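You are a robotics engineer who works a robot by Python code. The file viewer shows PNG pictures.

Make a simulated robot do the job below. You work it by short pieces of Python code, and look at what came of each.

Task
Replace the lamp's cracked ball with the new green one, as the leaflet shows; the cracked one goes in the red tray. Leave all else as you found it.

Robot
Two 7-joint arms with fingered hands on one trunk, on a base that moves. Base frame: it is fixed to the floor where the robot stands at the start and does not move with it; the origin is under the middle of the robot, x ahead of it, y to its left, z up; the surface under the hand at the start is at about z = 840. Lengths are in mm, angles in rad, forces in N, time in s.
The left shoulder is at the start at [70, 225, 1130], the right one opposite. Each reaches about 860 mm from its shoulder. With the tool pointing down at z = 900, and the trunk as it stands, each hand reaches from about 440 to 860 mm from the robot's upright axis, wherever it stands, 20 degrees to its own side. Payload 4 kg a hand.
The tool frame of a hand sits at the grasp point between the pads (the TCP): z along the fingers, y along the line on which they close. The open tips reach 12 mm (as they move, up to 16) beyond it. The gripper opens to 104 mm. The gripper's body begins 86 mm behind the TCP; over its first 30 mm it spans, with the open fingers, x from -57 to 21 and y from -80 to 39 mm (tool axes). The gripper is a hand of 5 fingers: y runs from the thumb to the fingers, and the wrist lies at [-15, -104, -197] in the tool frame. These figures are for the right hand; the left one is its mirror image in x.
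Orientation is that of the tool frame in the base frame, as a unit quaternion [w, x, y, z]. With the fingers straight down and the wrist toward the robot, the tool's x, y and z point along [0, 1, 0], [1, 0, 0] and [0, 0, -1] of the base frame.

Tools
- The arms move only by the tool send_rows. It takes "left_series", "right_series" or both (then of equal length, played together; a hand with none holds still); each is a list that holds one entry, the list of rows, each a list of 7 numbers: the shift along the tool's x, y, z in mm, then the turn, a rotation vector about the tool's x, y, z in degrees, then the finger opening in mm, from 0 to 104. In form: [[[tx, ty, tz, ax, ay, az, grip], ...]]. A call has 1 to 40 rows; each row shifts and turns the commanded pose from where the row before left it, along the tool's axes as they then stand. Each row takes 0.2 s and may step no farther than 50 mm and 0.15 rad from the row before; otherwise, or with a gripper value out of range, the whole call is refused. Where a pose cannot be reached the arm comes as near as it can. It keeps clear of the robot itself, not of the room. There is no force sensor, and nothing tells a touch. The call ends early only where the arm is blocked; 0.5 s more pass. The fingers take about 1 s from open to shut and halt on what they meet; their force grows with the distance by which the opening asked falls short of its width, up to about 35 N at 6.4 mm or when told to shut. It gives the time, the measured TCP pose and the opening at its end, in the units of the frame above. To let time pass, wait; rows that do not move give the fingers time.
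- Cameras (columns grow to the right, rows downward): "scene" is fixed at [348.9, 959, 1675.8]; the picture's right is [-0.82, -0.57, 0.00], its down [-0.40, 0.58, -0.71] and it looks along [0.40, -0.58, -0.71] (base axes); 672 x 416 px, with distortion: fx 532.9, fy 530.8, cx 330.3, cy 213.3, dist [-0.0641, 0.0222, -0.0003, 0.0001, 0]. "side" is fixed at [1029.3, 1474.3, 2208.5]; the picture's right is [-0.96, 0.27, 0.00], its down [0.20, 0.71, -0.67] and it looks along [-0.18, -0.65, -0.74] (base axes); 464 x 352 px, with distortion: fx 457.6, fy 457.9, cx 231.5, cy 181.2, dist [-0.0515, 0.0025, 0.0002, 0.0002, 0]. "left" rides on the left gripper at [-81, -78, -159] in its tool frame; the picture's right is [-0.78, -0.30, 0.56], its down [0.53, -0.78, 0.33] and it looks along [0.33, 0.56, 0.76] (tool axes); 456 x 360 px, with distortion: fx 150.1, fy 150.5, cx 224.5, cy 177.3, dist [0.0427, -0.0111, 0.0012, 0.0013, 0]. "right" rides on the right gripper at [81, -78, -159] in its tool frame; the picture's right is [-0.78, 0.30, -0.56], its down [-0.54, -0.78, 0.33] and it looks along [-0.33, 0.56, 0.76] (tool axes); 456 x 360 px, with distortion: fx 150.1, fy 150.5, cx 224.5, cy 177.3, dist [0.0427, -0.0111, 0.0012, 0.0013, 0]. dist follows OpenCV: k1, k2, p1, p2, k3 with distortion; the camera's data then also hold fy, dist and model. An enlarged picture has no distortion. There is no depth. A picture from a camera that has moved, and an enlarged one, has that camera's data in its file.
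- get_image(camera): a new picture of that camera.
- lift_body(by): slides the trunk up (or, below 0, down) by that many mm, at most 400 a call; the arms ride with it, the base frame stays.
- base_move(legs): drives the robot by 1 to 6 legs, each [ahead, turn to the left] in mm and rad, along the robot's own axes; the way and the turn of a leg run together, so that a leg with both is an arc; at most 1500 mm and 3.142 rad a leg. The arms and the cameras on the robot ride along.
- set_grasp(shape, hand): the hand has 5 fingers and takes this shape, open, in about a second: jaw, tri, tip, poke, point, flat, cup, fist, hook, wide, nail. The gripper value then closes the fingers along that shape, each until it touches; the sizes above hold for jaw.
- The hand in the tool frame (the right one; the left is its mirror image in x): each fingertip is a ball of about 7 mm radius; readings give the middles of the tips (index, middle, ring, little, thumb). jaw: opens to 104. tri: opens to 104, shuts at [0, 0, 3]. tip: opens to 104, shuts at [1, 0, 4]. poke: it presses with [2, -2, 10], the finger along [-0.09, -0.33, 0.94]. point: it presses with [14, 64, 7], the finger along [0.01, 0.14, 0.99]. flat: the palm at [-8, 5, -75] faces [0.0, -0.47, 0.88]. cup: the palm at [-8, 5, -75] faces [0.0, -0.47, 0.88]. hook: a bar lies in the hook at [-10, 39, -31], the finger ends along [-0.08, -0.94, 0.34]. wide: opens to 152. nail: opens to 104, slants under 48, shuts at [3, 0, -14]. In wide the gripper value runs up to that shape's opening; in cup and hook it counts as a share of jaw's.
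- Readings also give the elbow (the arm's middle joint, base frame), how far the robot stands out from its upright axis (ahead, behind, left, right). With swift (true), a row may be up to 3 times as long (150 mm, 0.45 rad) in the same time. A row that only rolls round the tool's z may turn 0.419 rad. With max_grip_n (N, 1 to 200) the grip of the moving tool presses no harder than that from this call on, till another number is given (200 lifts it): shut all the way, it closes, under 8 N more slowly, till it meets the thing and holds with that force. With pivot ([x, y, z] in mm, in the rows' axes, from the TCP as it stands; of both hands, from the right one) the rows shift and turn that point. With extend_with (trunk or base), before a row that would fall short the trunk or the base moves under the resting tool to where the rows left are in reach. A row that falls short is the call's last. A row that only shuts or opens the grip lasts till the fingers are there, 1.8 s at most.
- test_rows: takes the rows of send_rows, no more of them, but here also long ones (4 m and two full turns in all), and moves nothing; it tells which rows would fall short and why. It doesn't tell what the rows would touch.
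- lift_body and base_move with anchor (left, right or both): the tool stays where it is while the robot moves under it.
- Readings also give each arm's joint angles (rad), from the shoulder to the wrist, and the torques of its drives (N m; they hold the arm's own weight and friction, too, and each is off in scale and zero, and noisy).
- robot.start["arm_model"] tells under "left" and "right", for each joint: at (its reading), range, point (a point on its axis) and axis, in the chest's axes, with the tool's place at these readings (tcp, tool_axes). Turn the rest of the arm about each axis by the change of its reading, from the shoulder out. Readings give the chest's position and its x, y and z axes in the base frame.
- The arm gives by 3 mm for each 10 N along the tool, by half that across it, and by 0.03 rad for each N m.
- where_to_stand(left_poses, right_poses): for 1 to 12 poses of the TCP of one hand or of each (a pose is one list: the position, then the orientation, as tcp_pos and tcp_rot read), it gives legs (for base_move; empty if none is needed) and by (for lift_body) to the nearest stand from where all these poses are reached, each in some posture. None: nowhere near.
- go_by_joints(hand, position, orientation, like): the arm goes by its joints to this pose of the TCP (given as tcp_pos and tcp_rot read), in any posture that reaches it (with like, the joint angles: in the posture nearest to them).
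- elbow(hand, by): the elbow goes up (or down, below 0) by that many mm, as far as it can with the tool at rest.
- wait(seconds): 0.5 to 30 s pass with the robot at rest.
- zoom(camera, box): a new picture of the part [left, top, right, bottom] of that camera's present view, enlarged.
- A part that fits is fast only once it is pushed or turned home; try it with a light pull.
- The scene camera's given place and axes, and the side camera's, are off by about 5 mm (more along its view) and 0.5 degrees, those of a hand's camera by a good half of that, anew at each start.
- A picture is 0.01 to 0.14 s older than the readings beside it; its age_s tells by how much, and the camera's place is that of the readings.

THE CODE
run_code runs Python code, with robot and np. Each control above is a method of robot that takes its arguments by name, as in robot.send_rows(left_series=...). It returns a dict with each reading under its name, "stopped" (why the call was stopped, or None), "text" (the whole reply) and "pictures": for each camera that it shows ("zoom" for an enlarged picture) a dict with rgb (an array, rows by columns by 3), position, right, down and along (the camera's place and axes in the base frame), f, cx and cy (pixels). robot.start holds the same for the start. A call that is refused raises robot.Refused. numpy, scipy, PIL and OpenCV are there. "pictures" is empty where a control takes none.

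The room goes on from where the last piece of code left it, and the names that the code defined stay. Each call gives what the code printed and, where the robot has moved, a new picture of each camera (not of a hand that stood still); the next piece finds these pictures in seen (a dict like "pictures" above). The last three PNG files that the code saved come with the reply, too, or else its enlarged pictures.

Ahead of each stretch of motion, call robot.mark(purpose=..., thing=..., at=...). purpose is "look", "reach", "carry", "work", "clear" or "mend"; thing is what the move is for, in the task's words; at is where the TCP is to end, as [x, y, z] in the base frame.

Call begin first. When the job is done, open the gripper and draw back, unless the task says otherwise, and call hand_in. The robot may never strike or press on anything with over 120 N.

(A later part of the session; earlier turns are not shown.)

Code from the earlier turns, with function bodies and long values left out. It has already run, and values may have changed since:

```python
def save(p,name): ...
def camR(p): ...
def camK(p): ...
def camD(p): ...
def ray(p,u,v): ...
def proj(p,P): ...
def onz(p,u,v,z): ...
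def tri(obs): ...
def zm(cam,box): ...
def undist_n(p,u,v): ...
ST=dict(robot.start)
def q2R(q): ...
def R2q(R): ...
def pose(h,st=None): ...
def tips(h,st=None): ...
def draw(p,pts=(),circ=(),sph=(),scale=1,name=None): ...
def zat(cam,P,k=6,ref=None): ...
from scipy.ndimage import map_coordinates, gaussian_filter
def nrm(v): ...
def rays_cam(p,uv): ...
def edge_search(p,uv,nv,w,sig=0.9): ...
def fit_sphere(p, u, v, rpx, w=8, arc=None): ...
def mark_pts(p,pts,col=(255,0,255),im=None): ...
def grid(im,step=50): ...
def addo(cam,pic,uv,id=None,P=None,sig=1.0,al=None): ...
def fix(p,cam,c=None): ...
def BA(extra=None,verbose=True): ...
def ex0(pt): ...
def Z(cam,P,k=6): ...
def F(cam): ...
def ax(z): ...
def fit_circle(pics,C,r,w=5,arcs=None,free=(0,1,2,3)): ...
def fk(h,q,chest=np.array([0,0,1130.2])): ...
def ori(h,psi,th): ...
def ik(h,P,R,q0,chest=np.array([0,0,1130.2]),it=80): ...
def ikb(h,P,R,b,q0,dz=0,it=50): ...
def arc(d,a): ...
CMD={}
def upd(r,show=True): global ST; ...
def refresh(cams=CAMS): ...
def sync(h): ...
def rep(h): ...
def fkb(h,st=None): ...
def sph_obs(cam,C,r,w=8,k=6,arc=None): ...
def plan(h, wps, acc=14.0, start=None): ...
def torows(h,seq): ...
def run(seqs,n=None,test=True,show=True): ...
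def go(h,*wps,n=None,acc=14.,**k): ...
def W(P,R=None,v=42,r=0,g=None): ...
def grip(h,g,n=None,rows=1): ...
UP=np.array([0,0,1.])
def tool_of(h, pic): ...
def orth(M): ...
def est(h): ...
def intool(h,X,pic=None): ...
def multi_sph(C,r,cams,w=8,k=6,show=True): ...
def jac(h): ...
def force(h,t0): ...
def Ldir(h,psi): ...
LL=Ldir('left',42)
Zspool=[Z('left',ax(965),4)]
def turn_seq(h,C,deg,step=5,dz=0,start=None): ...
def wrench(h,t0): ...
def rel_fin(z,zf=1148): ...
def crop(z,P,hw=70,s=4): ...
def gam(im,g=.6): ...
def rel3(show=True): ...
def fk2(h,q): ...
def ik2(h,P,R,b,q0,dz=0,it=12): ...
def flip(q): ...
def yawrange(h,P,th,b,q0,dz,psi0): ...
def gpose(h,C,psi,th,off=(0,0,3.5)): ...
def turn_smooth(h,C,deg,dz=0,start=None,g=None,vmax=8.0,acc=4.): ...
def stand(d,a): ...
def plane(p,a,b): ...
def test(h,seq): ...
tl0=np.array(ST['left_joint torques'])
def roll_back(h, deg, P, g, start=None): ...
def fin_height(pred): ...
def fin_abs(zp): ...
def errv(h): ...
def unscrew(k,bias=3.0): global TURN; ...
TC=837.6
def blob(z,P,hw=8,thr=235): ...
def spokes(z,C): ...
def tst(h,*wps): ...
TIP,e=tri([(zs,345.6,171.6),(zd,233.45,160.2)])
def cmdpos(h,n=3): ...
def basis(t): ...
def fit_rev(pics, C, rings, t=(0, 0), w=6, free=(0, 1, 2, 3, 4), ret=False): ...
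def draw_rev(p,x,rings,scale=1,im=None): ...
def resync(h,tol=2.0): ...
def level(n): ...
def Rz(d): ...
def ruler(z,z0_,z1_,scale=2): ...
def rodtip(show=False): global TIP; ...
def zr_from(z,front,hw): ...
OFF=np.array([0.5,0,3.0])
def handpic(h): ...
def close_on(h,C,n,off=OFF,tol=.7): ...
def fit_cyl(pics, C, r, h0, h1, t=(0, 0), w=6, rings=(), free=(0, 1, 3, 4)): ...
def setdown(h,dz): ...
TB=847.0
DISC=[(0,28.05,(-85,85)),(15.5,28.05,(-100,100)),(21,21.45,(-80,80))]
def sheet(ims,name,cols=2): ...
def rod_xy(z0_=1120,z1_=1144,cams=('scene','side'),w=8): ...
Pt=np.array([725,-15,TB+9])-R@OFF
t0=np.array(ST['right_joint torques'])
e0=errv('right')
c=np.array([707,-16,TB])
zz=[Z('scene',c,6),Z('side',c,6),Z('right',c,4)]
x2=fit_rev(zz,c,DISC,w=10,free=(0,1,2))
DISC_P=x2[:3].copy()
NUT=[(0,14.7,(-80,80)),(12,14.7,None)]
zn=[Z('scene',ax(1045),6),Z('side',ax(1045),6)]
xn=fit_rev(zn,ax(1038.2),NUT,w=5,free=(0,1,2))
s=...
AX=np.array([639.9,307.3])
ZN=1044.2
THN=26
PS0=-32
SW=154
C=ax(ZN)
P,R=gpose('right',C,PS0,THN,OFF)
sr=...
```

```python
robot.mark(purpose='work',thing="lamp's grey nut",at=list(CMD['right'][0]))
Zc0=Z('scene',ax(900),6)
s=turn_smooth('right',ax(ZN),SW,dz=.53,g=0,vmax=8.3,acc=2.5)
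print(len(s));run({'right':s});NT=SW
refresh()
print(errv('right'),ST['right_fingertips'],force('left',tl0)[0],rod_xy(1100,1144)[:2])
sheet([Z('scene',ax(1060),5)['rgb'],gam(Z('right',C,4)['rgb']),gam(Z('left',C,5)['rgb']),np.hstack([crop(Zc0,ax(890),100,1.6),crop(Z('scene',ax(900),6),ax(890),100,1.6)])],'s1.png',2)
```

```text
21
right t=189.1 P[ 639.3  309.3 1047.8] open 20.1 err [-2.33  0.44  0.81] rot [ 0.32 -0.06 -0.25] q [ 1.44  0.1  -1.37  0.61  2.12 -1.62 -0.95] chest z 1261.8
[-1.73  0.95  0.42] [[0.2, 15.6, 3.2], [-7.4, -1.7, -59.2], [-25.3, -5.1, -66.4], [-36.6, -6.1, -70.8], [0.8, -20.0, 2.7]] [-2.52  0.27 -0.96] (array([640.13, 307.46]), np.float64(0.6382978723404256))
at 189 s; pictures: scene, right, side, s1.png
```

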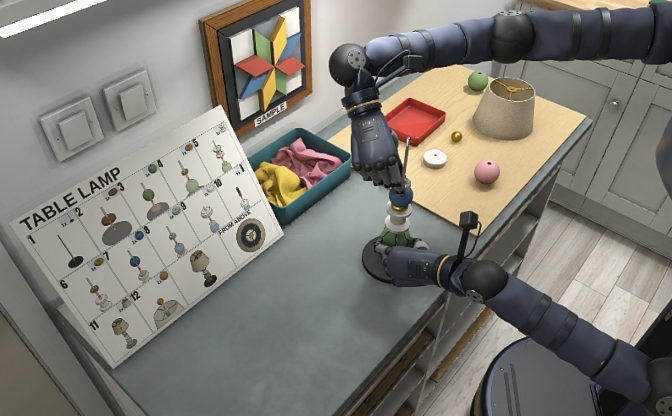

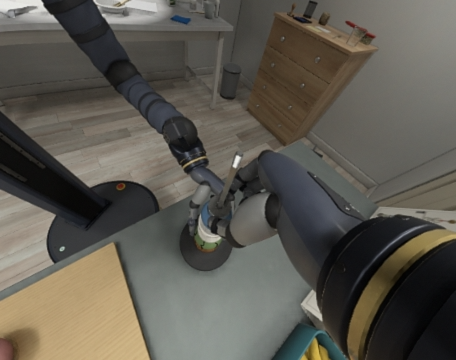

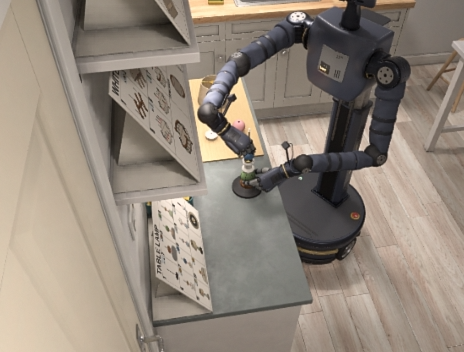

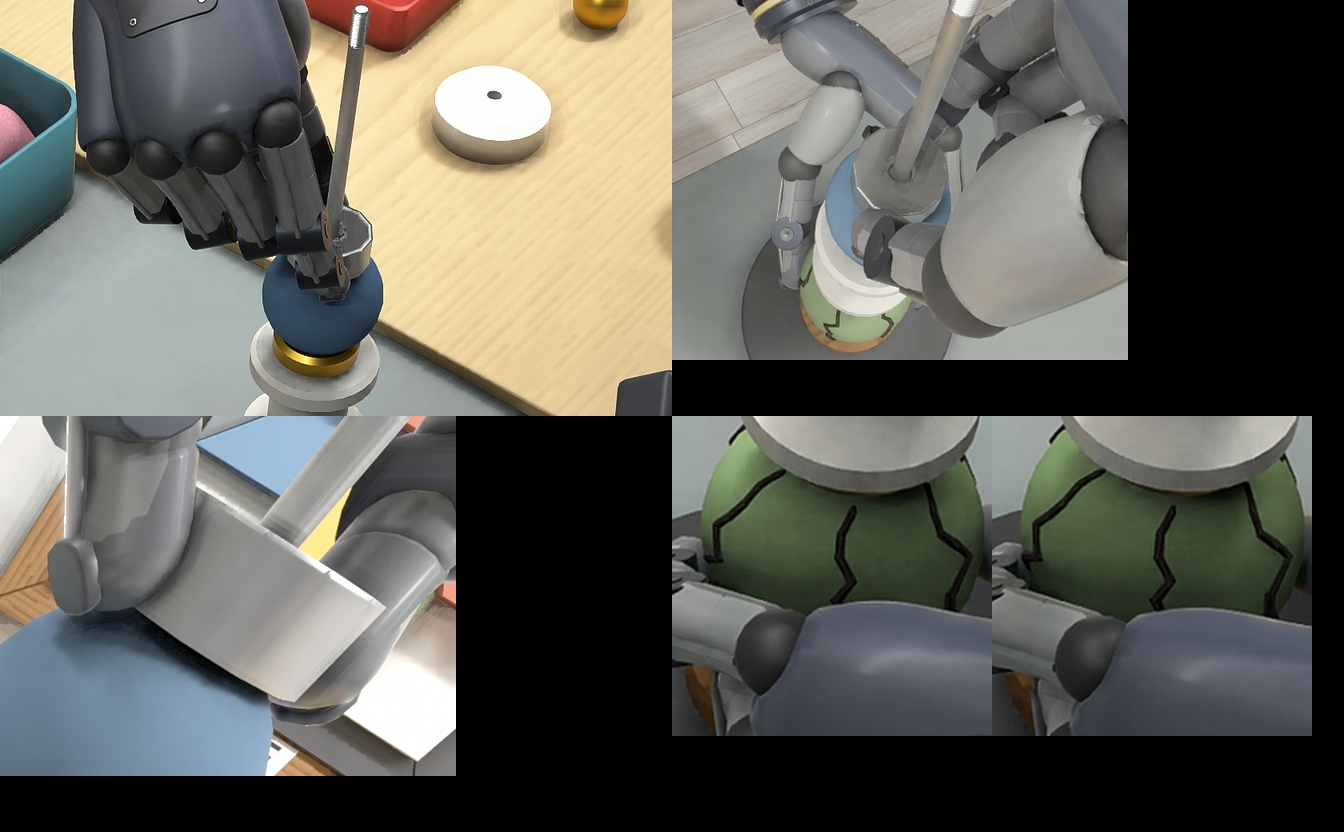

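```python
def nut_gap(pred,z=None):
    z=z or Z('left',ax(1031),3.6)
    C=ax(1018.8);u,v=proj(z,C);c=camR(z)@(C-z['position'])
    f=fit_sphere(z,u,v,21.9*z['f']/c[2],w=14);o,d=ray(z,*f['uv']);t=((AX-o[:2])@d[:2])/(d[:2]@d[:2]);X=o+t*d
    # brightness profile up the front of the nut: its lower edge stands against the shadow on the ball
    a0=np.arctan2(*(z['position'][:2]-X[:2])[::-1]);an=a0+np.radians(np.arange(5,50,2.));hs=np.arange(17,36,.05)
    g=z['rgb'].astype(float).mean(2);pr=[]
    for h_ in hs:
        uv=proj(z,X+np.c_[14.75*np.cos(an),14.75*np.sin(an),h_+0*an]);pr.append(map_coordinates(g,[uv[:,1],uv[:,0]],order=1).mean())
    dd=np.gradient(gaussian_filter(np.array(pr),3));m=np.abs(hs-(19.4+pred))<1.5
    return hs[m][np.argmax(dd[m])]-19.4,z,f['n']
handpic('left');print(nut_gap(.5)[::2])
zn0=fix(Zspool[0]['raw'],'left')
NH=[]
def nut_stroke(bias=0):
    global NT
    resync('right');zk=ZN+NT/360*1.25;P,R=gpose('right',np.r_[AX+[.3,-.2],zk],PS0,THN,OFF)
    P0,R0_=CMD['right'];back=turn_smooth('right',ax(zk),-SW,g=46,vmax=8.4,acc=4.2);dP=P-back[-1][0]
    s=[(P0,R0_,46)]+[(p+dP*min(1,(j+1)/5),r,g) for j,(p,r,g) in enumerate(back)];s+=[(*s[-1][:2],0)]
    run({'right':s},show=False,n=12)
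    t=turn_smooth('right',np.r_[AX+[.3,-.2],zk],SW,dz=.53,g=0,vmax=8.4,acc=4.2)
    t=[(p+UP*bias*min(1,max(0,(j-9)/(len(t)-11))),r,g) for j,(p,r,g) in enumerate(t)]
    run({'right':t},show=False);NT+=SW;resync('right')
    handpic('left');gp,z,n=nut_gap(NT/360*1.25+.3*(bias>0));e=errv('right')
    print('turn',NT,'pred %.2f gap %.2f n %d'%(NT/360*1.25,gp,n),'err',e,ST['right_opening'],'left',errv('left'));NH.append(gam(z['rgb']));return gp,e
for i in range(3):
    gp,e=nut_stroke()
    if abs(gp-NT/360*1.25)>.6: break
sheet(NH[-3:],'s1.png',3)
```

```text
(np.float64(-0.19999999999996732), 86)
turn 308 pred 1.07 gap 0.30 n 89 err [-2.56 -1.02  1.02] 26.8 left [-1.19 -1.07  0.27]
at 201 s; pictures: scene, right, side, s1.png
```

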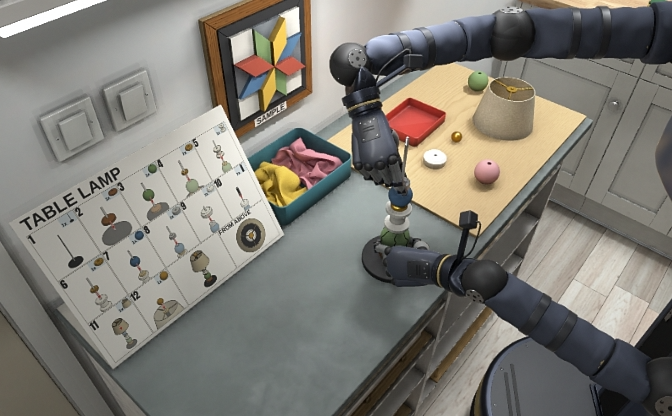

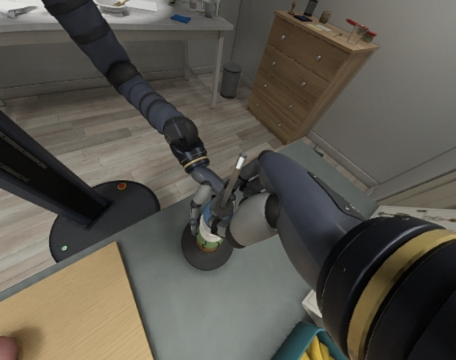

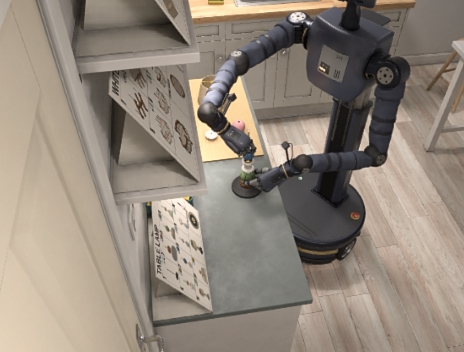

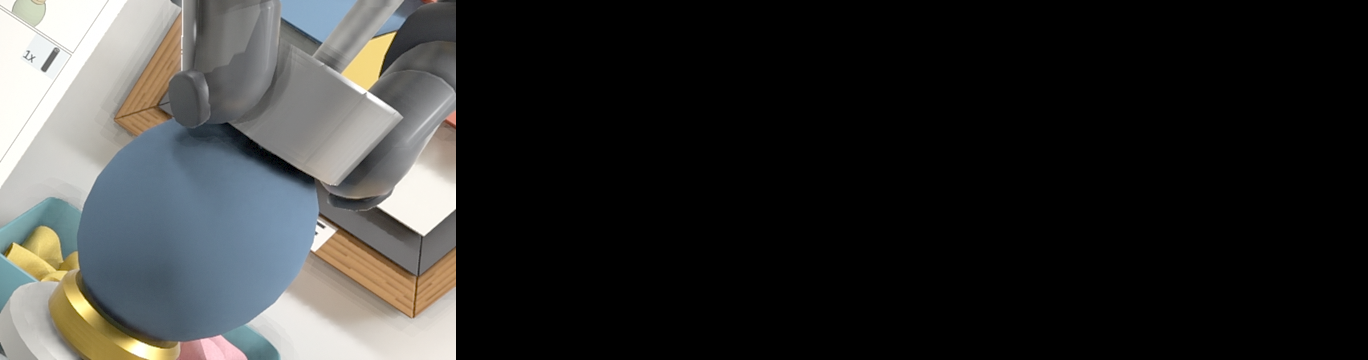

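```python
G0=-.75
_ng=nut_gap
def nut_gap(pred,z=None):
    g,z,n=_ng(pred+G0,z);return g-G0,z,n
for i in range(5):
    b=3 if NT+SW>1000 else 0
    gp,e=nut_stroke(b)
    if abs(gp-NT/360*1.25)>.6 or (b and e[2]>-.8): print('deviates');break
sheet(NH[-4:],'s1.png',4)
```

```text
turn 462 pred 1.60 gap 1.70 n 93 err [-1.56 -0.27  1.69] 22.0 left [-0.95  0.29 -0.5 ]
  resync right [-1.25 -1.64  0.47]
turn 616 pred 2.14 gap 2.10 n 94 err [ 0.16 -0.05  0.57] 25.1 left [ 0.46 -0.92 -1.33]
turn 770 pred 2.67 gap 1.30 n 91 err [-2.12 -1.   -0.66] 23.7 left [-0.09 -1.98 -0.9 ]
deviates
at 236 s; pictures: scene, right, side, s1.png
```

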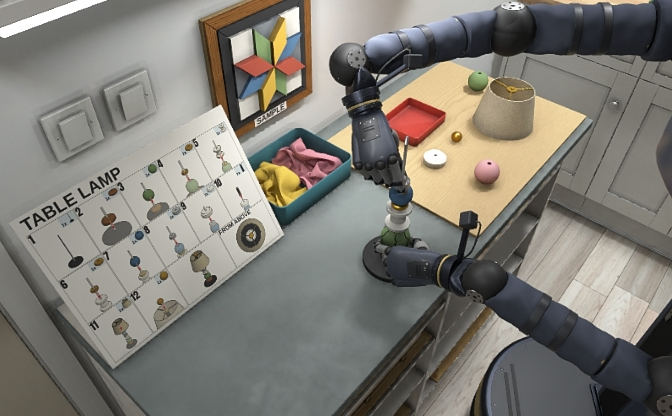

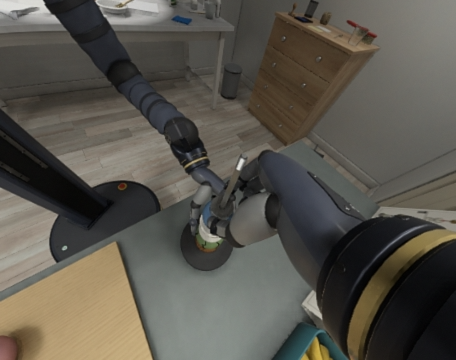

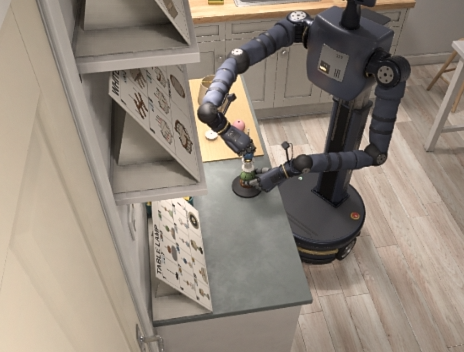

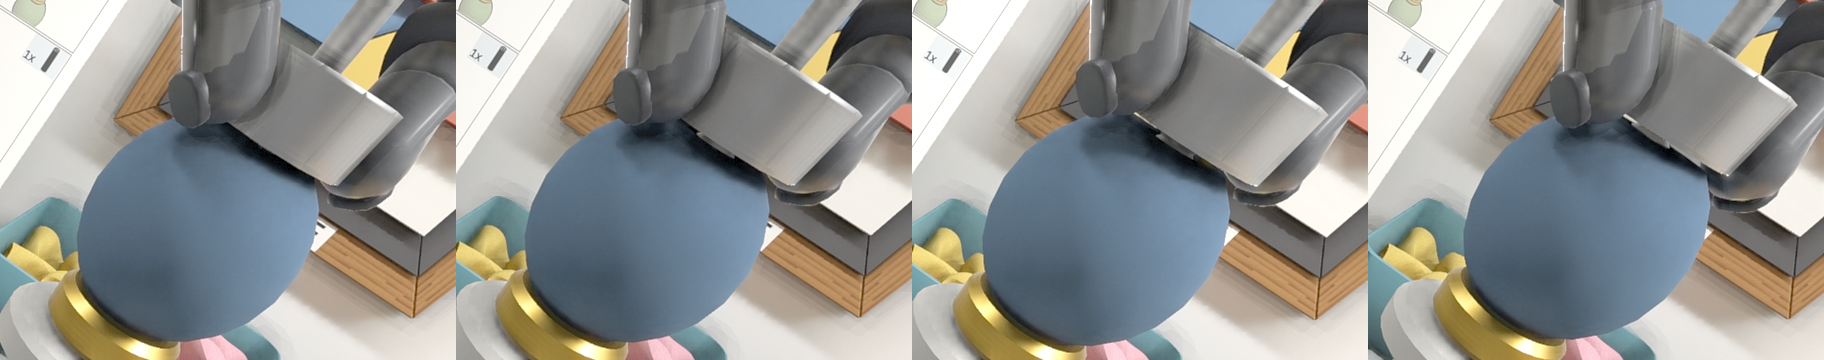

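```python
def base_xy():
    xb,e=fit_circle([Z('scene',ax(850),6),Z('side',ax(850),6)],np.r_[AX,837.6],62.4,w=10,arcs=(-100,20),free=(0,1));return xb[:2]
refresh()
print('rod top',rod_xy(1110,1144,w=12)[:2],'base',base_xy(),force('left',tl0)[0],errv('left'),errv('right'),ST['left_fingertips'])
sheet([Z('scene',ax(900),5)['rgb'],gam(Z('left',ax(930),3)['rgb']),gam(Z('left',ax(1040),6)['rgb']),Z('side',ax(900),6)['rgb']],'s1.png',2)
```

```text
rod top (array([643.16, 306.49]), np.float64(0.6526315789473685)) base [639.81 305.41] [-3.5   0.37  3.61] [-0.09 -1.98 -0.9 ] [-2.12 -1.   -0.66] [[0.2, 28.2, 3.8], [8.0, -2.7, -57.3], [24.7, -4.5, -66.4], [36.7, -5.8, -71.4], [-0.1, -31.9, 2.9]]
at 236 s; pictures: s1.png
```

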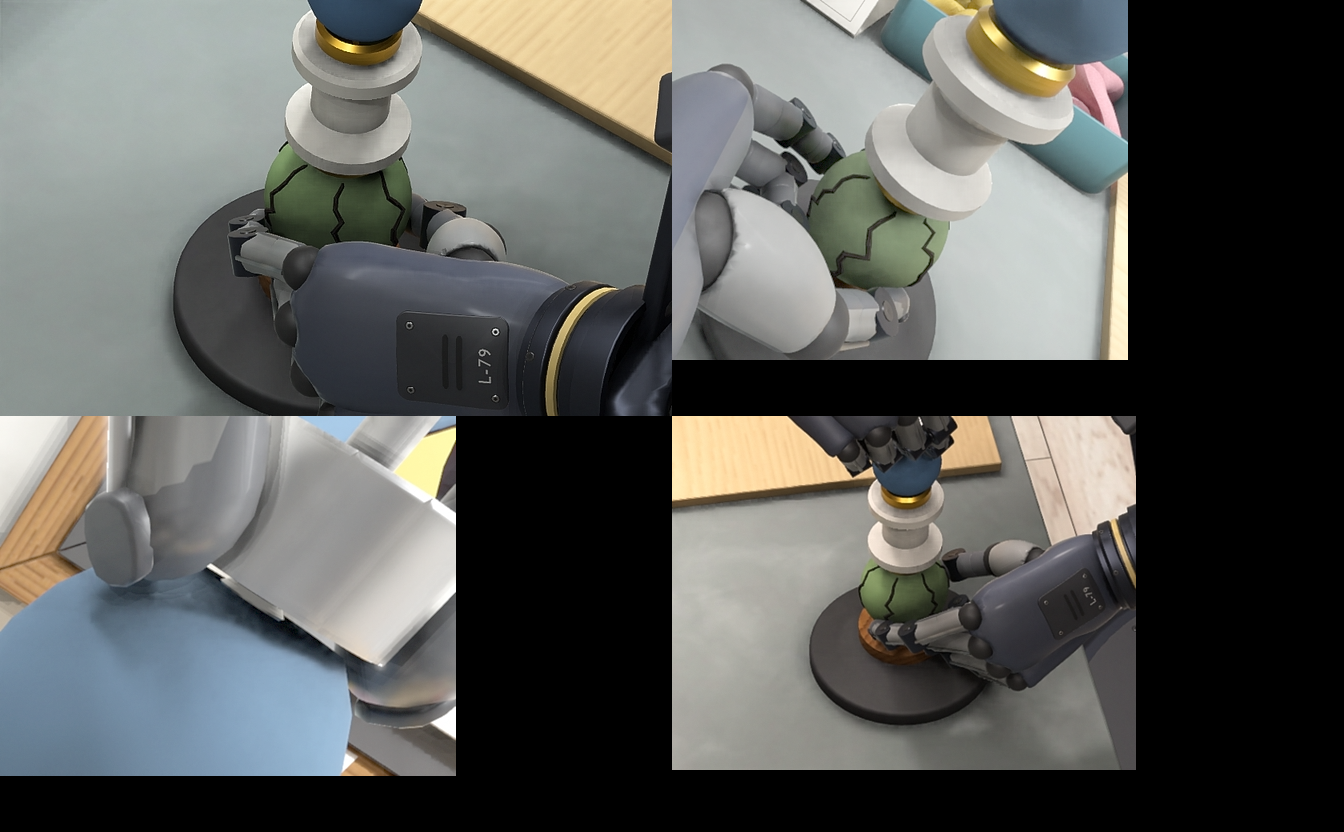

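```python
resync('left');P,R=CMD['left']
RV=ori('left',55,60);PV=np.array([545,367,958.])
robot.mark(purpose='clear',thing='cracked ball',at=list(PV))
s=[(P,R,84)]+plan('left',[W(P+LL*70+UP*12,R,r=30,g=84,v=22),W(PV,RV,g=84,v=25)])
s[-2:]=[(p,r,30) for p,r,g in s[-2:]]
run({'left':s})
refresh()
print('rod top',rod_xy(1110,1144,cams=('scene','left'),w=14)[:2],'base',base_xy(),errv('right'))
print(proj(F('left'),[TIP,ax(1200),ax(1040),ax(904)]))
sheet([gam(Z('left',ax(1140),6)['rgb']),gam(Z('left',ax(1040),6)['rgb'])],'s1.png',2)
```

```text
left t=239.7 P[544.6 366.6 957.9] open 30.5 err [-0.4 -0.4 -0.1] rot [ 0.16 -0.23 -0.08] q [-0.06  0.3  -0.28  2.1   0.27 -0.78  1.25] chest z 1265.5
rod top (array([643.23, 306.49]), np.float64(0.49)) base [640.8  304.79] [-1.87 -1.26 -0.86]
[[440.28  67.13]
 [490.64  13.  ]
 [327.33 161.23]
 [266.13 211.54]]
at 240 s; pictures: scene, left, side, s1.png
```

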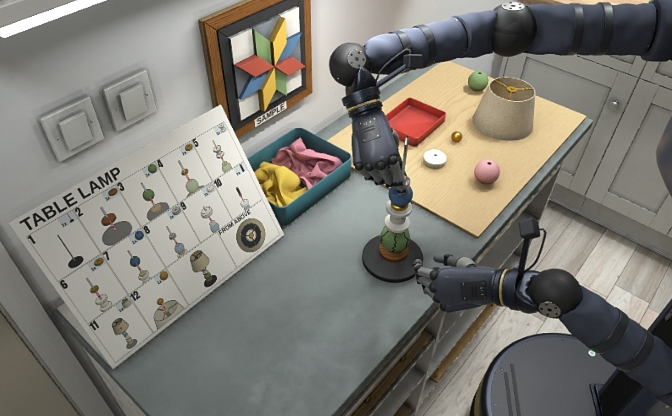

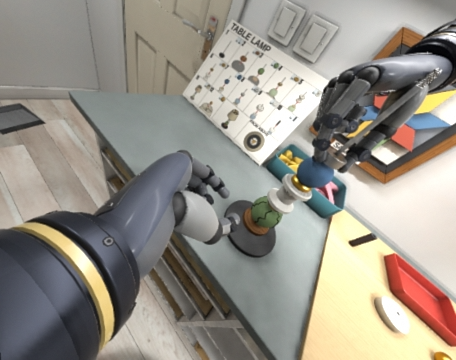

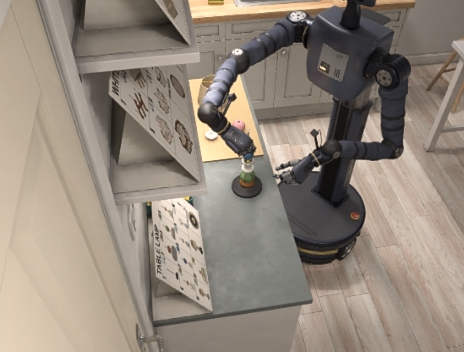

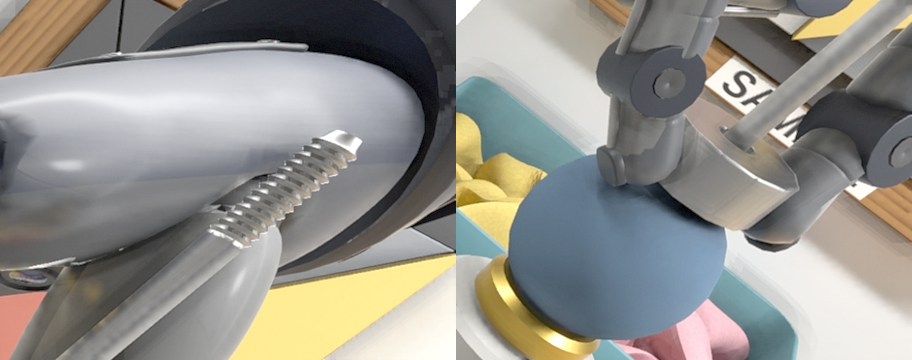

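```python
AX=np.array([640.8,304.8]);NH=[]
def nut_z(pred):
    zz=[Z('left',ax(1035),5)]
    C=ax(1018.8);z=zz[0];u,v=proj(z,C);c=camR(z)@(C-z['position'])
    f=fit_sphere(z,u,v,21.9*z['f']/c[2],w=14);o,d=ray(z,*f['uv']);t=((AX-o[:2])@d[:2])/(d[:2]@d[:2]);X=o+t*d
    x=fit_rev(zz,X+[0,0,19.4+pred],[(0,14.75,(-10,70)),(12,14.75,(-10,70))],w=9,free=(2,))
    return x[2]-X[2]-19.4,draw_rev(z,x,[(0,14.75,(-10,70)),(12,14.75,(-10,70))])
print(nut_z(2.7)[0])
def nut_stroke(bias=0):
    global NT,AX
    resync('right');zk=ZN+NT/360*1.25;P,R=gpose('right',ax(zk),PS0,THN,OFF)
    P0,R0_=CMD['right'];back=turn_smooth('right',ax(zk),-SW,g=46,vmax=8.4,acc=4.2);dP=P-back[-1][0]
    s=[(P0,R0_,46)]+[(p+dP*min(1,(j+1)/5),r,g) for j,(p,r,g) in enumerate(back)]
    run({'right':s},show=False,n=10)
    b=base_xy();print('  axis',b);AX=b;handpic('right')
    d=ax(zk)-(est('right')+R@OFF);d=d*(np.linalg.norm(d)>1.2);P=CMD['right'][0]+d
    s=([(P,R,46)] if d.any() else [])+[(P,R,0)]
    t=turn_smooth('right',ax(zk),SW,dz=.53,g=0,vmax=8.4,acc=4.2,start=(P,R));P1=gpose('right',ax(zk+.53),PS0+SW,THN,OFF)[0]+[1.2,.6,0];dP=P1-t[-1][0]
    t=[(p+dP*(j+1)/len(t)+UP*bias*min(1,max(0,(j-9)/(len(t)-11))),r,g) for j,(p,r,g) in enumerate(t)]
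    run({'right':s+t},show=False);NT+=SW;resync('right')
    gp,im=nut_z(NT/360*1.25+.3*(bias>0));e=errv('right')
    print('turn',NT,'pred %.2f gap %.2f'%(NT/360*1.25,gp),'err',e,ST['right_opening'],'top',rod_xy(1110,1144,cams=('scene','left'),w=14)[0]);NH.append(gam(im));return gp,e
for i in range(4):
    b=3 if NT+SW>1000 else 0
    gp,e=nut_stroke(b)
    if abs(gp-NT/360*1.25)>1.0 or (b and e[2]>-.8): print('deviates');break
sheet(NH[-4:],'s1.png',4)
```

```text
2.429622022456307
  axis [640.58 305.1 ]
  resync right [-1.06 -1.13 -2.01]
turn 924 pred 3.21 gap 2.72 err [-0.93  1.3   1.52] 20.9 top [640.66 304.66]
  axis [640.65 305.16]
turn 1078 pred 3.74 gap 3.24 err [-0.07  0.48 -1.7 ] 24.8 top [640.91 304.86]
  axis [640.68 305.06]
turn 1232 pred 4.28 gap 3.97 err [-1.07 -2.14 -1.22] 18.4 top [640.19 305.82]
  axis [640.74 304.1 ]
turn 1386 pred 4.81 gap 4.41 err [-0.1  -0.66 -2.67] 20.0 top [640.78 304.07]
at 285 s; pictures: scene, right, side, s1.png
```

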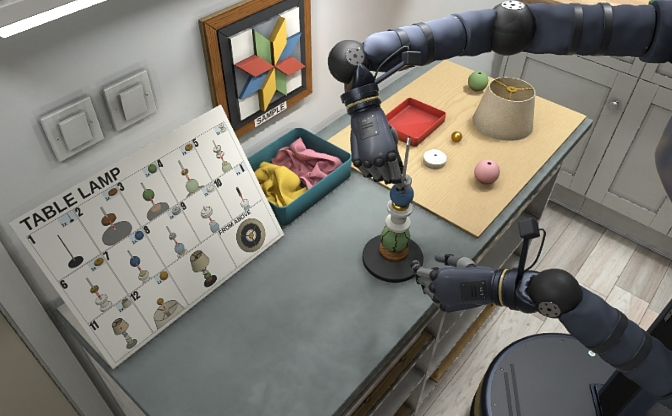

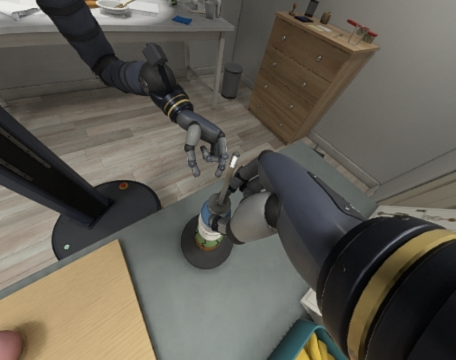

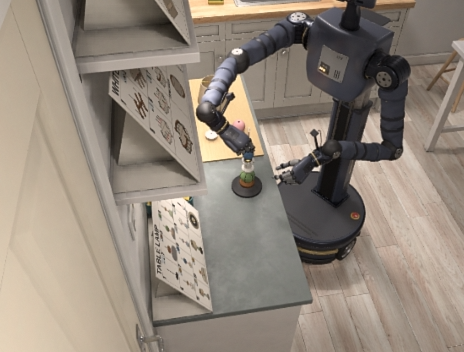

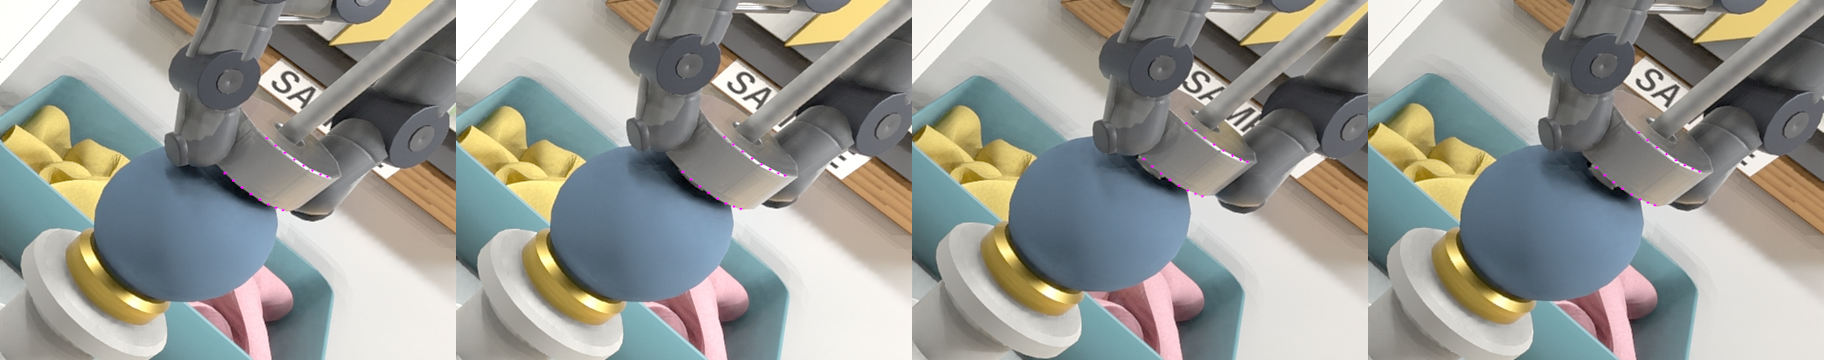

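```python
for i in range(3):
    gp,e=nut_stroke(3.5)
    if abs(gp+.4-NT/360*1.25)>.8 or e[2]>-.8: print('deviates');break
sheet(NH[-i-2:],'s1.png',4)
```

```text
axis [640.74 304.17]
  resync right [ 1.96 -0.83  0.78]
turn 1540 pred 5.35 gap 6.84 err [-1.65  0.02  0.2 ] 24.3 top [642.23 303.61]
deviates
at 296 s; pictures: scene, right, side, s1.png
```

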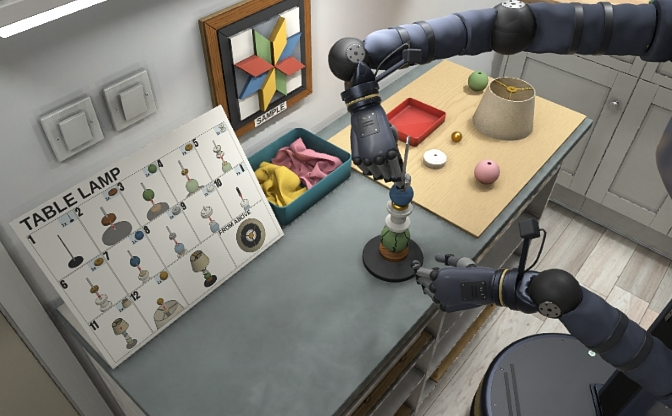

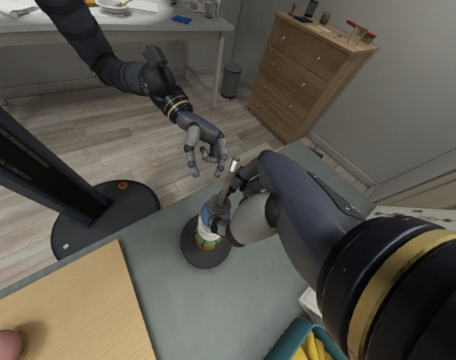

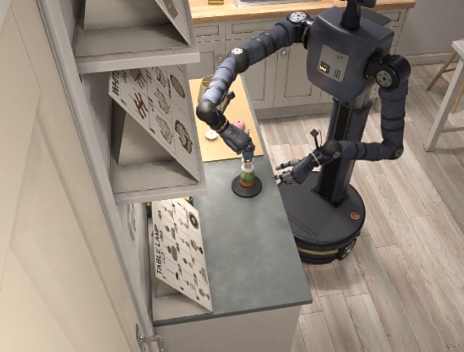

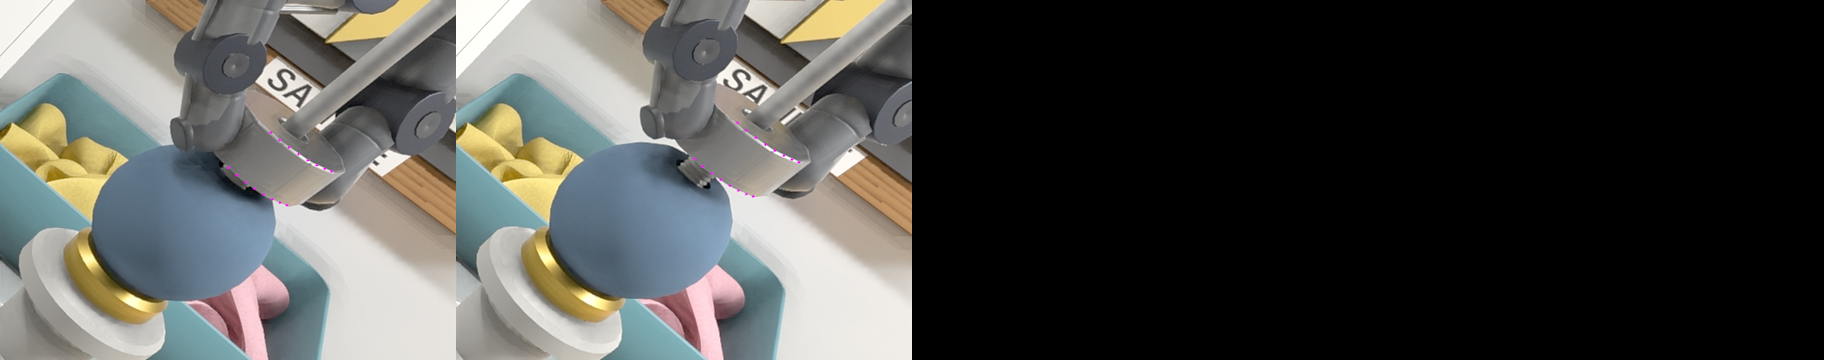

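```python
robot.mark(purpose='carry',thing="lamp's grey nut",at=[708,-14,878])
resync('right');P,R=CMD['right'];P=P+[-1,0,0]
Rn=ori('right',10,THN);Pt=np.array([708,-14,TB+21+6.5])-Rn@OFF
wp=[W(P+[0,0,12],v=5,r=4),W(P+[0,0,130],v=22,r=14),W([675,140,1150],ori('right',60,THN),r=80),W(Pt+[0,0,80],Rn,r=40),W(Pt+[0,0,18],Rn,v=20)]
s=plan('right',wp,acc=10);print(len(s),test('right',s));run({'right':s})
refresh()
print(errv('right'),ST['right_fingertips'])
c=est('right')+Rn@OFF
zz=[Z('scene',c-[0,0,10],6),Z('side',c-[0,0,10],6),Z('right',c-[0,0,10],5)]
xn=fit_rev(zz[:2],c-[0,0,6],NUT,w=8,free=(0,1,2));print('nut',xn[:3],xn[:3]-c,fit_rev.q)
x2=fit_rev(zz[:2],DISC_P,DISC,w=6,free=(0,1,2));print('disc',x2[:3],fit_rev.q)
sheet([draw_rev(p,x2,DISC,im=draw_rev(p,xn,NUT)) for p in zz],'s1.png',3)
```

```text
27 every row is in reach
right t=302.4 P[705.1 -16.6 894.4] open 25.7 err [-3.21 -0.86 -0.58] rot [-0.17  0.11 -0.06] q [ 1.31  1.39 -1.97  2.02  0.31 -0.48  1.92] chest z 1264.2
[-1.78 -1.03 -0.24] [[0.0, 17.8, 2.7], [-7.6, -2.3, -58.5], [-25.8, -3.9, -65.3], [-36.9, -5.1, -69.5], [1.1, -19.7, 3.3]]
nut [706.69 -14.52 883.63] [ 0.4  -0.02 -8.12] 0.4827586206896552
disc [709.29 -16.13 846.43] 0.5198863636363636
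at 302 s; pictures: scene, right, side, s1.png
```

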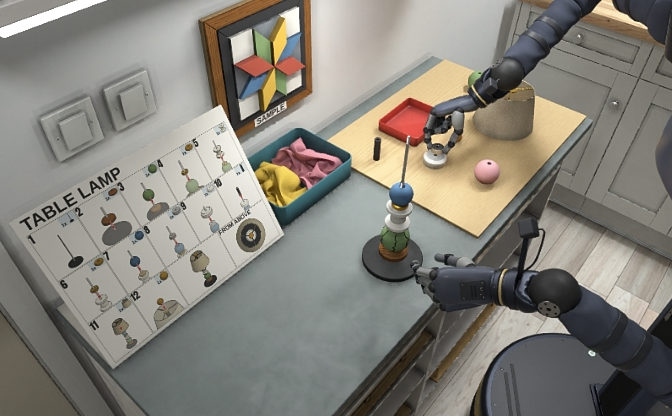

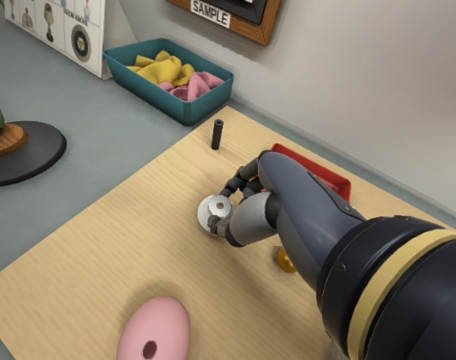

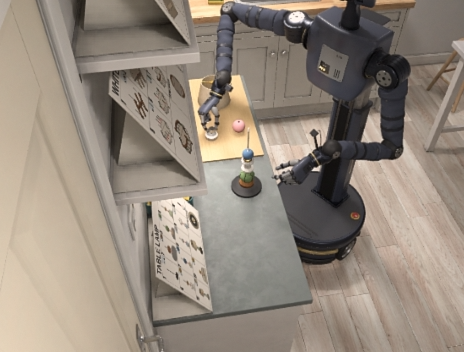

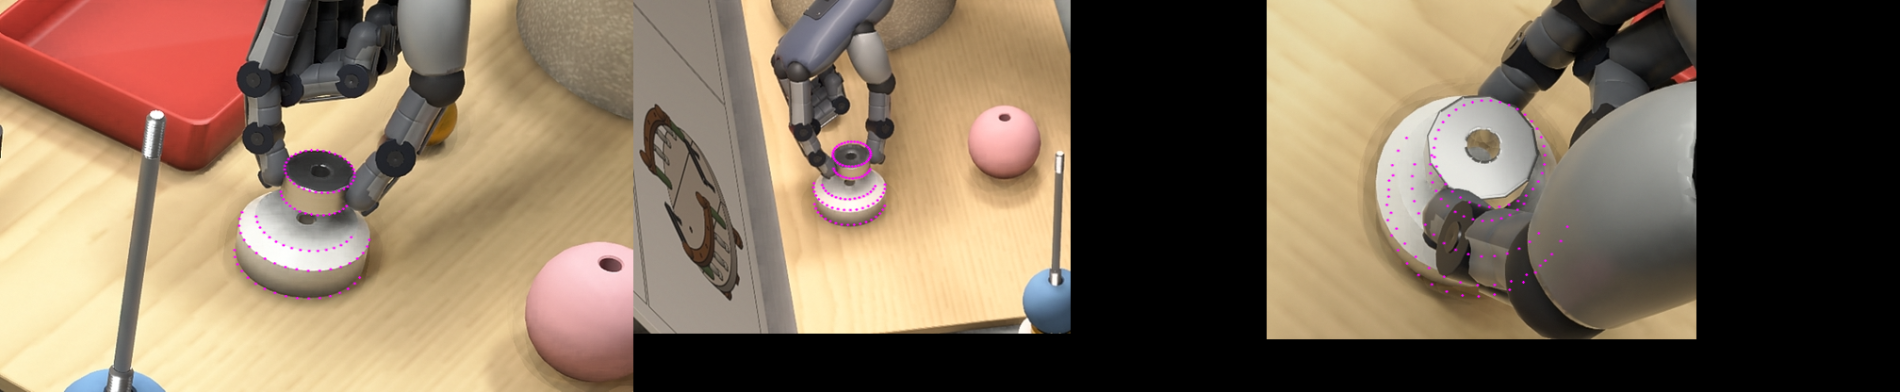

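```python
P,R=CMD['right'];t0=np.array(ST['right_joint torques']);e0=errv('right')
go('right',W(P+[2,0,-11],v=10,r=3),W(P+[2,0,-16.3],v=3),show=False)
print(force('right',t0)[0],e0,errv('right'))
NUT_CMD=CMD['right'];handpic('right');NUT_EST=est('right')
X,fs=multi_sph(ax(1018.8),21.9,['scene','side','left'],w=8);print(X)
C=np.r_[X[:2],1018.8];Pb,Rb_=gpose('right',C,10,29,OFF)
robot.mark(purpose='reach',thing="lamp's blue ball",at=list(Pb))
P,R=CMD['right']
s=[(P,R,48)]+plan('right',[W(P+[0,0,70],v=25,g=48,r=35),W(Pb-Rb_[:,2]*35+Ldir('right',10)*60,Rb_,r=35,g=68),W(Pb,Rb_,v=16)])
run({'right':s})
close_on('right',C,10)
refresh()
zz=[Z('scene',[708,-15,870],6),Z('side',[708,-15,870],6)]
xn=fit_rev(zz,[709,-15,867.5],NUT,w=8,free=(0,1,2));print('nut',xn[:3],fit_rev.q);NUT_P=xn[:3].copy()
sheet([draw_rev(zz[0],xn,NUT),Z('scene',ax(1030),5)['rgb'],gam(Z('left',C,4)['rgb'])],'s1.png',3)
```

```text
[  1.77   0.31 -10.31] [-1.78 -1.03 -0.24] [-0.25  0.57  4.26]
  scene 110 [ 640.82  305.16 1020.01] res [-0.07 -0.08  0.05]
  side 93 [ 639.43  298.   1012.2 ] res [ 0.15  0.17 -0.22]
  left 99 [ 641.33  304.39 1019.4 ] res [0.21 0.18 0.43]
[ 641.38  304.15 1018.87]
right t=307.9 P[ 643.6  304.  1020. ] open 72.0 err [ 1.89  1.71 -1.18] rot [-0.14  0.07 -0.25] q [ 1.53  0.54 -1.77  1.91  0.66 -1.13  2.15] chest z 1264.5
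  centring [-1.89 -1.24  0.72]
right t=310.5 P[ 641.2  300.9 1021.7] open 36.2 err [ 1.38 -0.15 -0.2 ] rot [-0.22 -0.02 -0.27] q [ 1.53  0.54 -1.77  1.92  0.66 -1.14  2.16] chest z 1264.5
   [0.1, 23.7, 3.9] [0.6, -28.0, 3.3]
nut [707.98 -10.11 869.47] 0.5402298850574713
at 310 s; pictures: scene, right, side, s1.png
```

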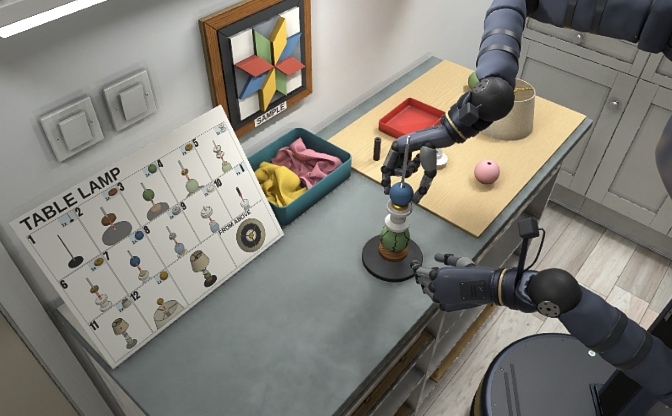

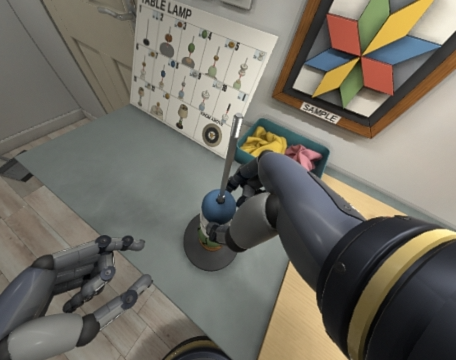

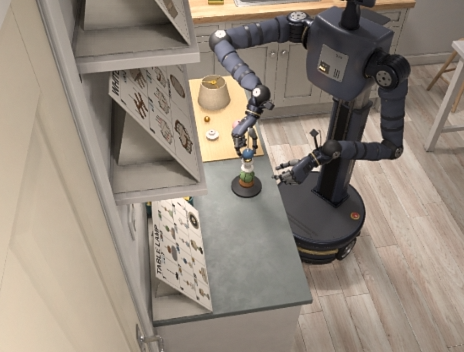

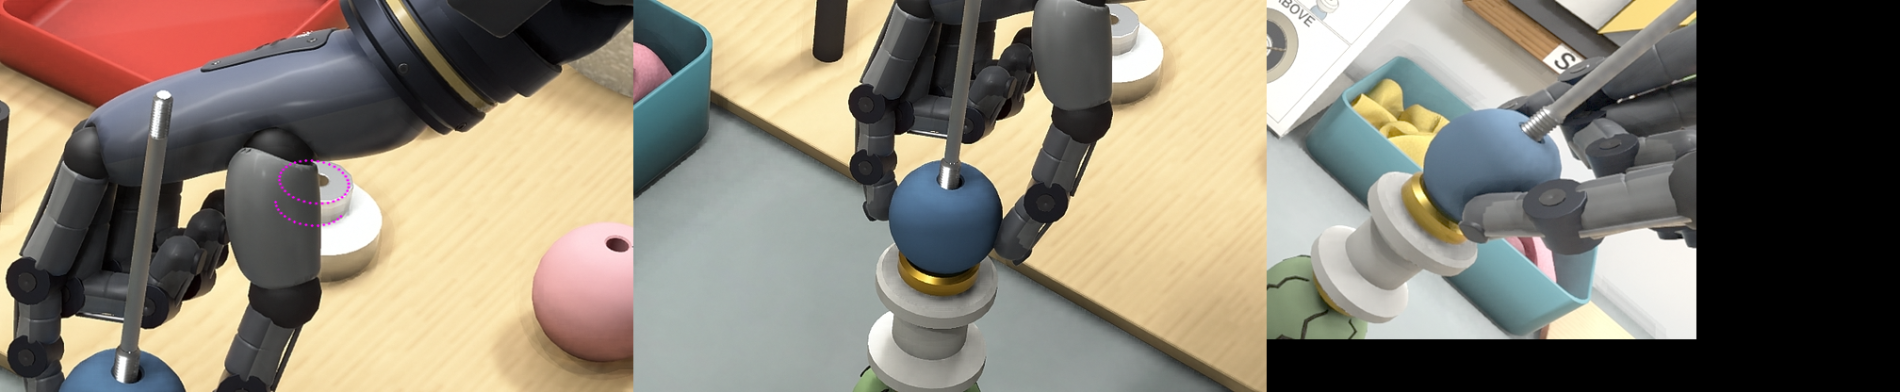

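```python
robot.mark(purpose='carry',thing="lamp's blue ball",at=[765,205,860])
resync('right');P,R=CMD['right']
Pt=np.array([760,205,TC+19.4])-R@OFF
wp=[W(P+[0,0,10],v=6,r=3),W(P+[0,0,180],v=22,r=14),W([750,215,1150],R,r=60),W(Pt+[0,0,14],R,v=34)]
s=plan('right',wp,acc=9);print(len(s),test('right',s));run({'right':s})
refresh()
print(errv('right'),ST['right_fingertips'])
c=est('right')+R@OFF
X,fs=multi_sph(c,21.9,['scene','side','right','left'],w=10);print(X,X-c)
def hole_dir(z,C,r,rh,w=10):
    # upper hole of a ball: dark blob near the top -> axis of the hole
    hh=np.sqrt(r*r-rh*rh) if rh>0 else -rh
    x,e=fit_circle([z],np.array(C)+[0,0,hh],5.0,w=w,free=(0,1,3));return x
zr=fs[2]['z'];Cr=fs[2]['o']+fs[2]['dw']*((X-fs[2]['o'])@fs[2]['dw'])
x=hole_dir(zr,Cr,21.9,-19.4,w=12);print('hole',x[:3]-Cr,x[3])
sheet([fs[0]['im'],draw(zr,circ=[(x[:3],x[3])]),fs[1]['im']],'s1.png',3)
```

```text
23 every row is in reach
right t=315.6 P[760.6 203.1 872.2] open 36.8 err [ 0.27 -0.04 -1.18] rot [-0.08 -0.03 -0.21] q [ 1.2   0.75 -1.74  1.57  0.46 -0.65  1.95] chest z 1262.5
[ 0.81 -0.14 -1.46] [[-1.0, 24.0, 3.7], [-8.7, -3.7, -58.8], [-26.0, -5.1, -65.0], [-36.7, -4.7, -70.1], [0.6, -28.0, 3.3]]
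  scene 105 [759.78 207.7  873.09] res [-0.19 -0.19  0.08]
  side 97 [761.29 208.6  872.9 ] res [ 0.1   0.41 -0.41]
  right 104 [762.51 206.51 871.84] res [1.61 0.1  0.67]
  left 90 [759.93 207.19 872.61] res [0.37 0.27 0.36]
[760.8  206.37 871.39] [-0.64  1.84  1.9 ]
hole [-0.59 -0.04 19.4 ] 4.489698218487718
at 316 s; pictures: scene, right, side, s1.png
```

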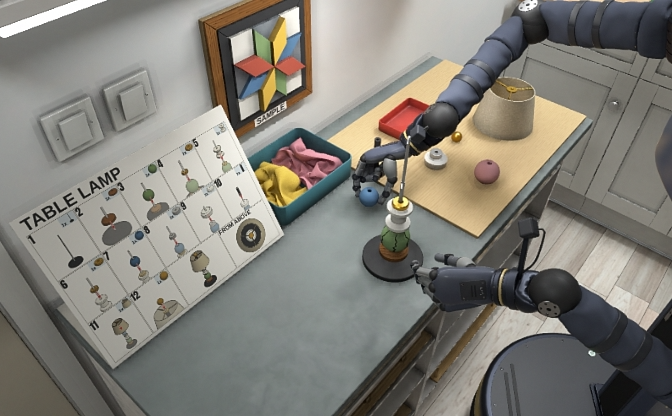

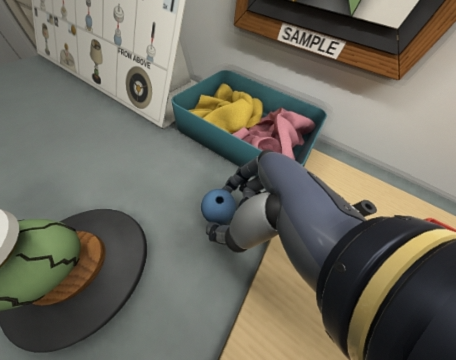

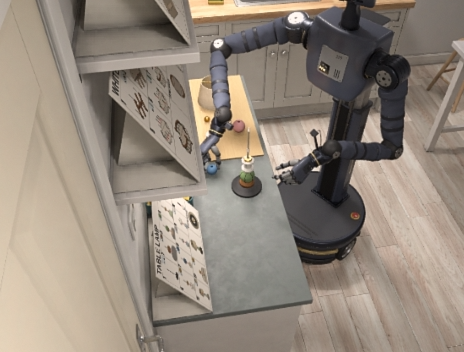

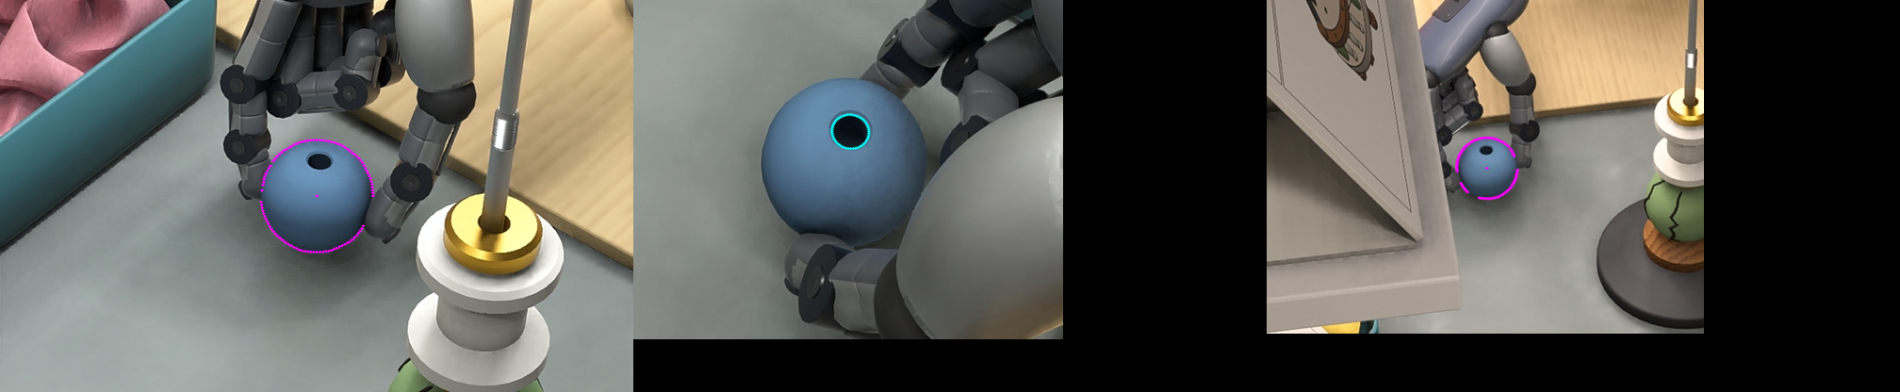

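```python
setdown('right',13.2)
BLUE_CMD=CMD['right'];handpic('right');BLUE_EST=est('right')
SPOOL=[(0,24.05,(-80,80)),(6.1,24.05,(-80,80)),(40.5,24.05,(-80,80)),(46.6,24.05,(-80,80))]
WASH=[(1,15.9,(-80,80)),(7.2,15.9,(-80,80))]
zz=[Z('scene',ax(970),6),Z('side',ax(970),6),Z('left',ax(970),5)]
xs_=fit_rev(zz,ax(941.4),SPOOL,w=6,free=(0,1,2));print('spool',xs_[:3],fit_rev.q)
xw=fit_rev(zz,ax(990.5),WASH,w=5,free=(0,1,2));print('washer',xw[:3],fit_rev.q, 'rod',rod_xy(1060,1130)[0])
sheet([draw_rev(p,xw,WASH,im=draw_rev(p,xs_,SPOOL)) for p in zz],'s2.png',3)
C=np.r_[xs_[:2],xs_[2]+44.0];Pb,Rb_=gpose('right',C,10,29,OFF)
robot.mark(purpose='reach',thing="lamp's white spool",at=list(Pb))
P,R=CMD['right']
s=[(P,R,70)]+plan('right',[W(P+[0,-10,95],v=25,g=70,r=45),W(Pb-Rb_[:,2]*30+Ldir('right',10)*70,Rb_,r=35),W(Pb,Rb_,v=16)])
run({'right':s})
refresh()
print(C-(est('right')+Rb_@OFF))
sheet([draw(p,sph=[(t,7) for t in tips('right')[[0,4]]]) for p in (Z('scene',C,6),Z('left',C,4))]+[Z('scene',[760,205,858],6)['rgb']],'s1.png',3)
```

```text
down: force [-1.08 -1.44  1.49] err [ 0.81 -0.14 -1.46] -> [ 0.87 -1.36 -0.16]
spool [640.53 304.32 941.69] 0.8018575851393189
washer [640.68 303.38 989.7 ] 0.7320261437908496 rod [641.22 303.55]
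right t=320.5 P[639.8 302.5 987.9] open 71.2 err [-1.06  0.04 -0.18] rot [-0.15 -0.11 -0.22] q [ 1.38  0.54 -1.7   1.89  0.56 -1.15  2.12] chest z 1262.1
[0.63 0.42 0.83]
at 321 s; pictures: scene, right, side, s2.png, s1.png
```

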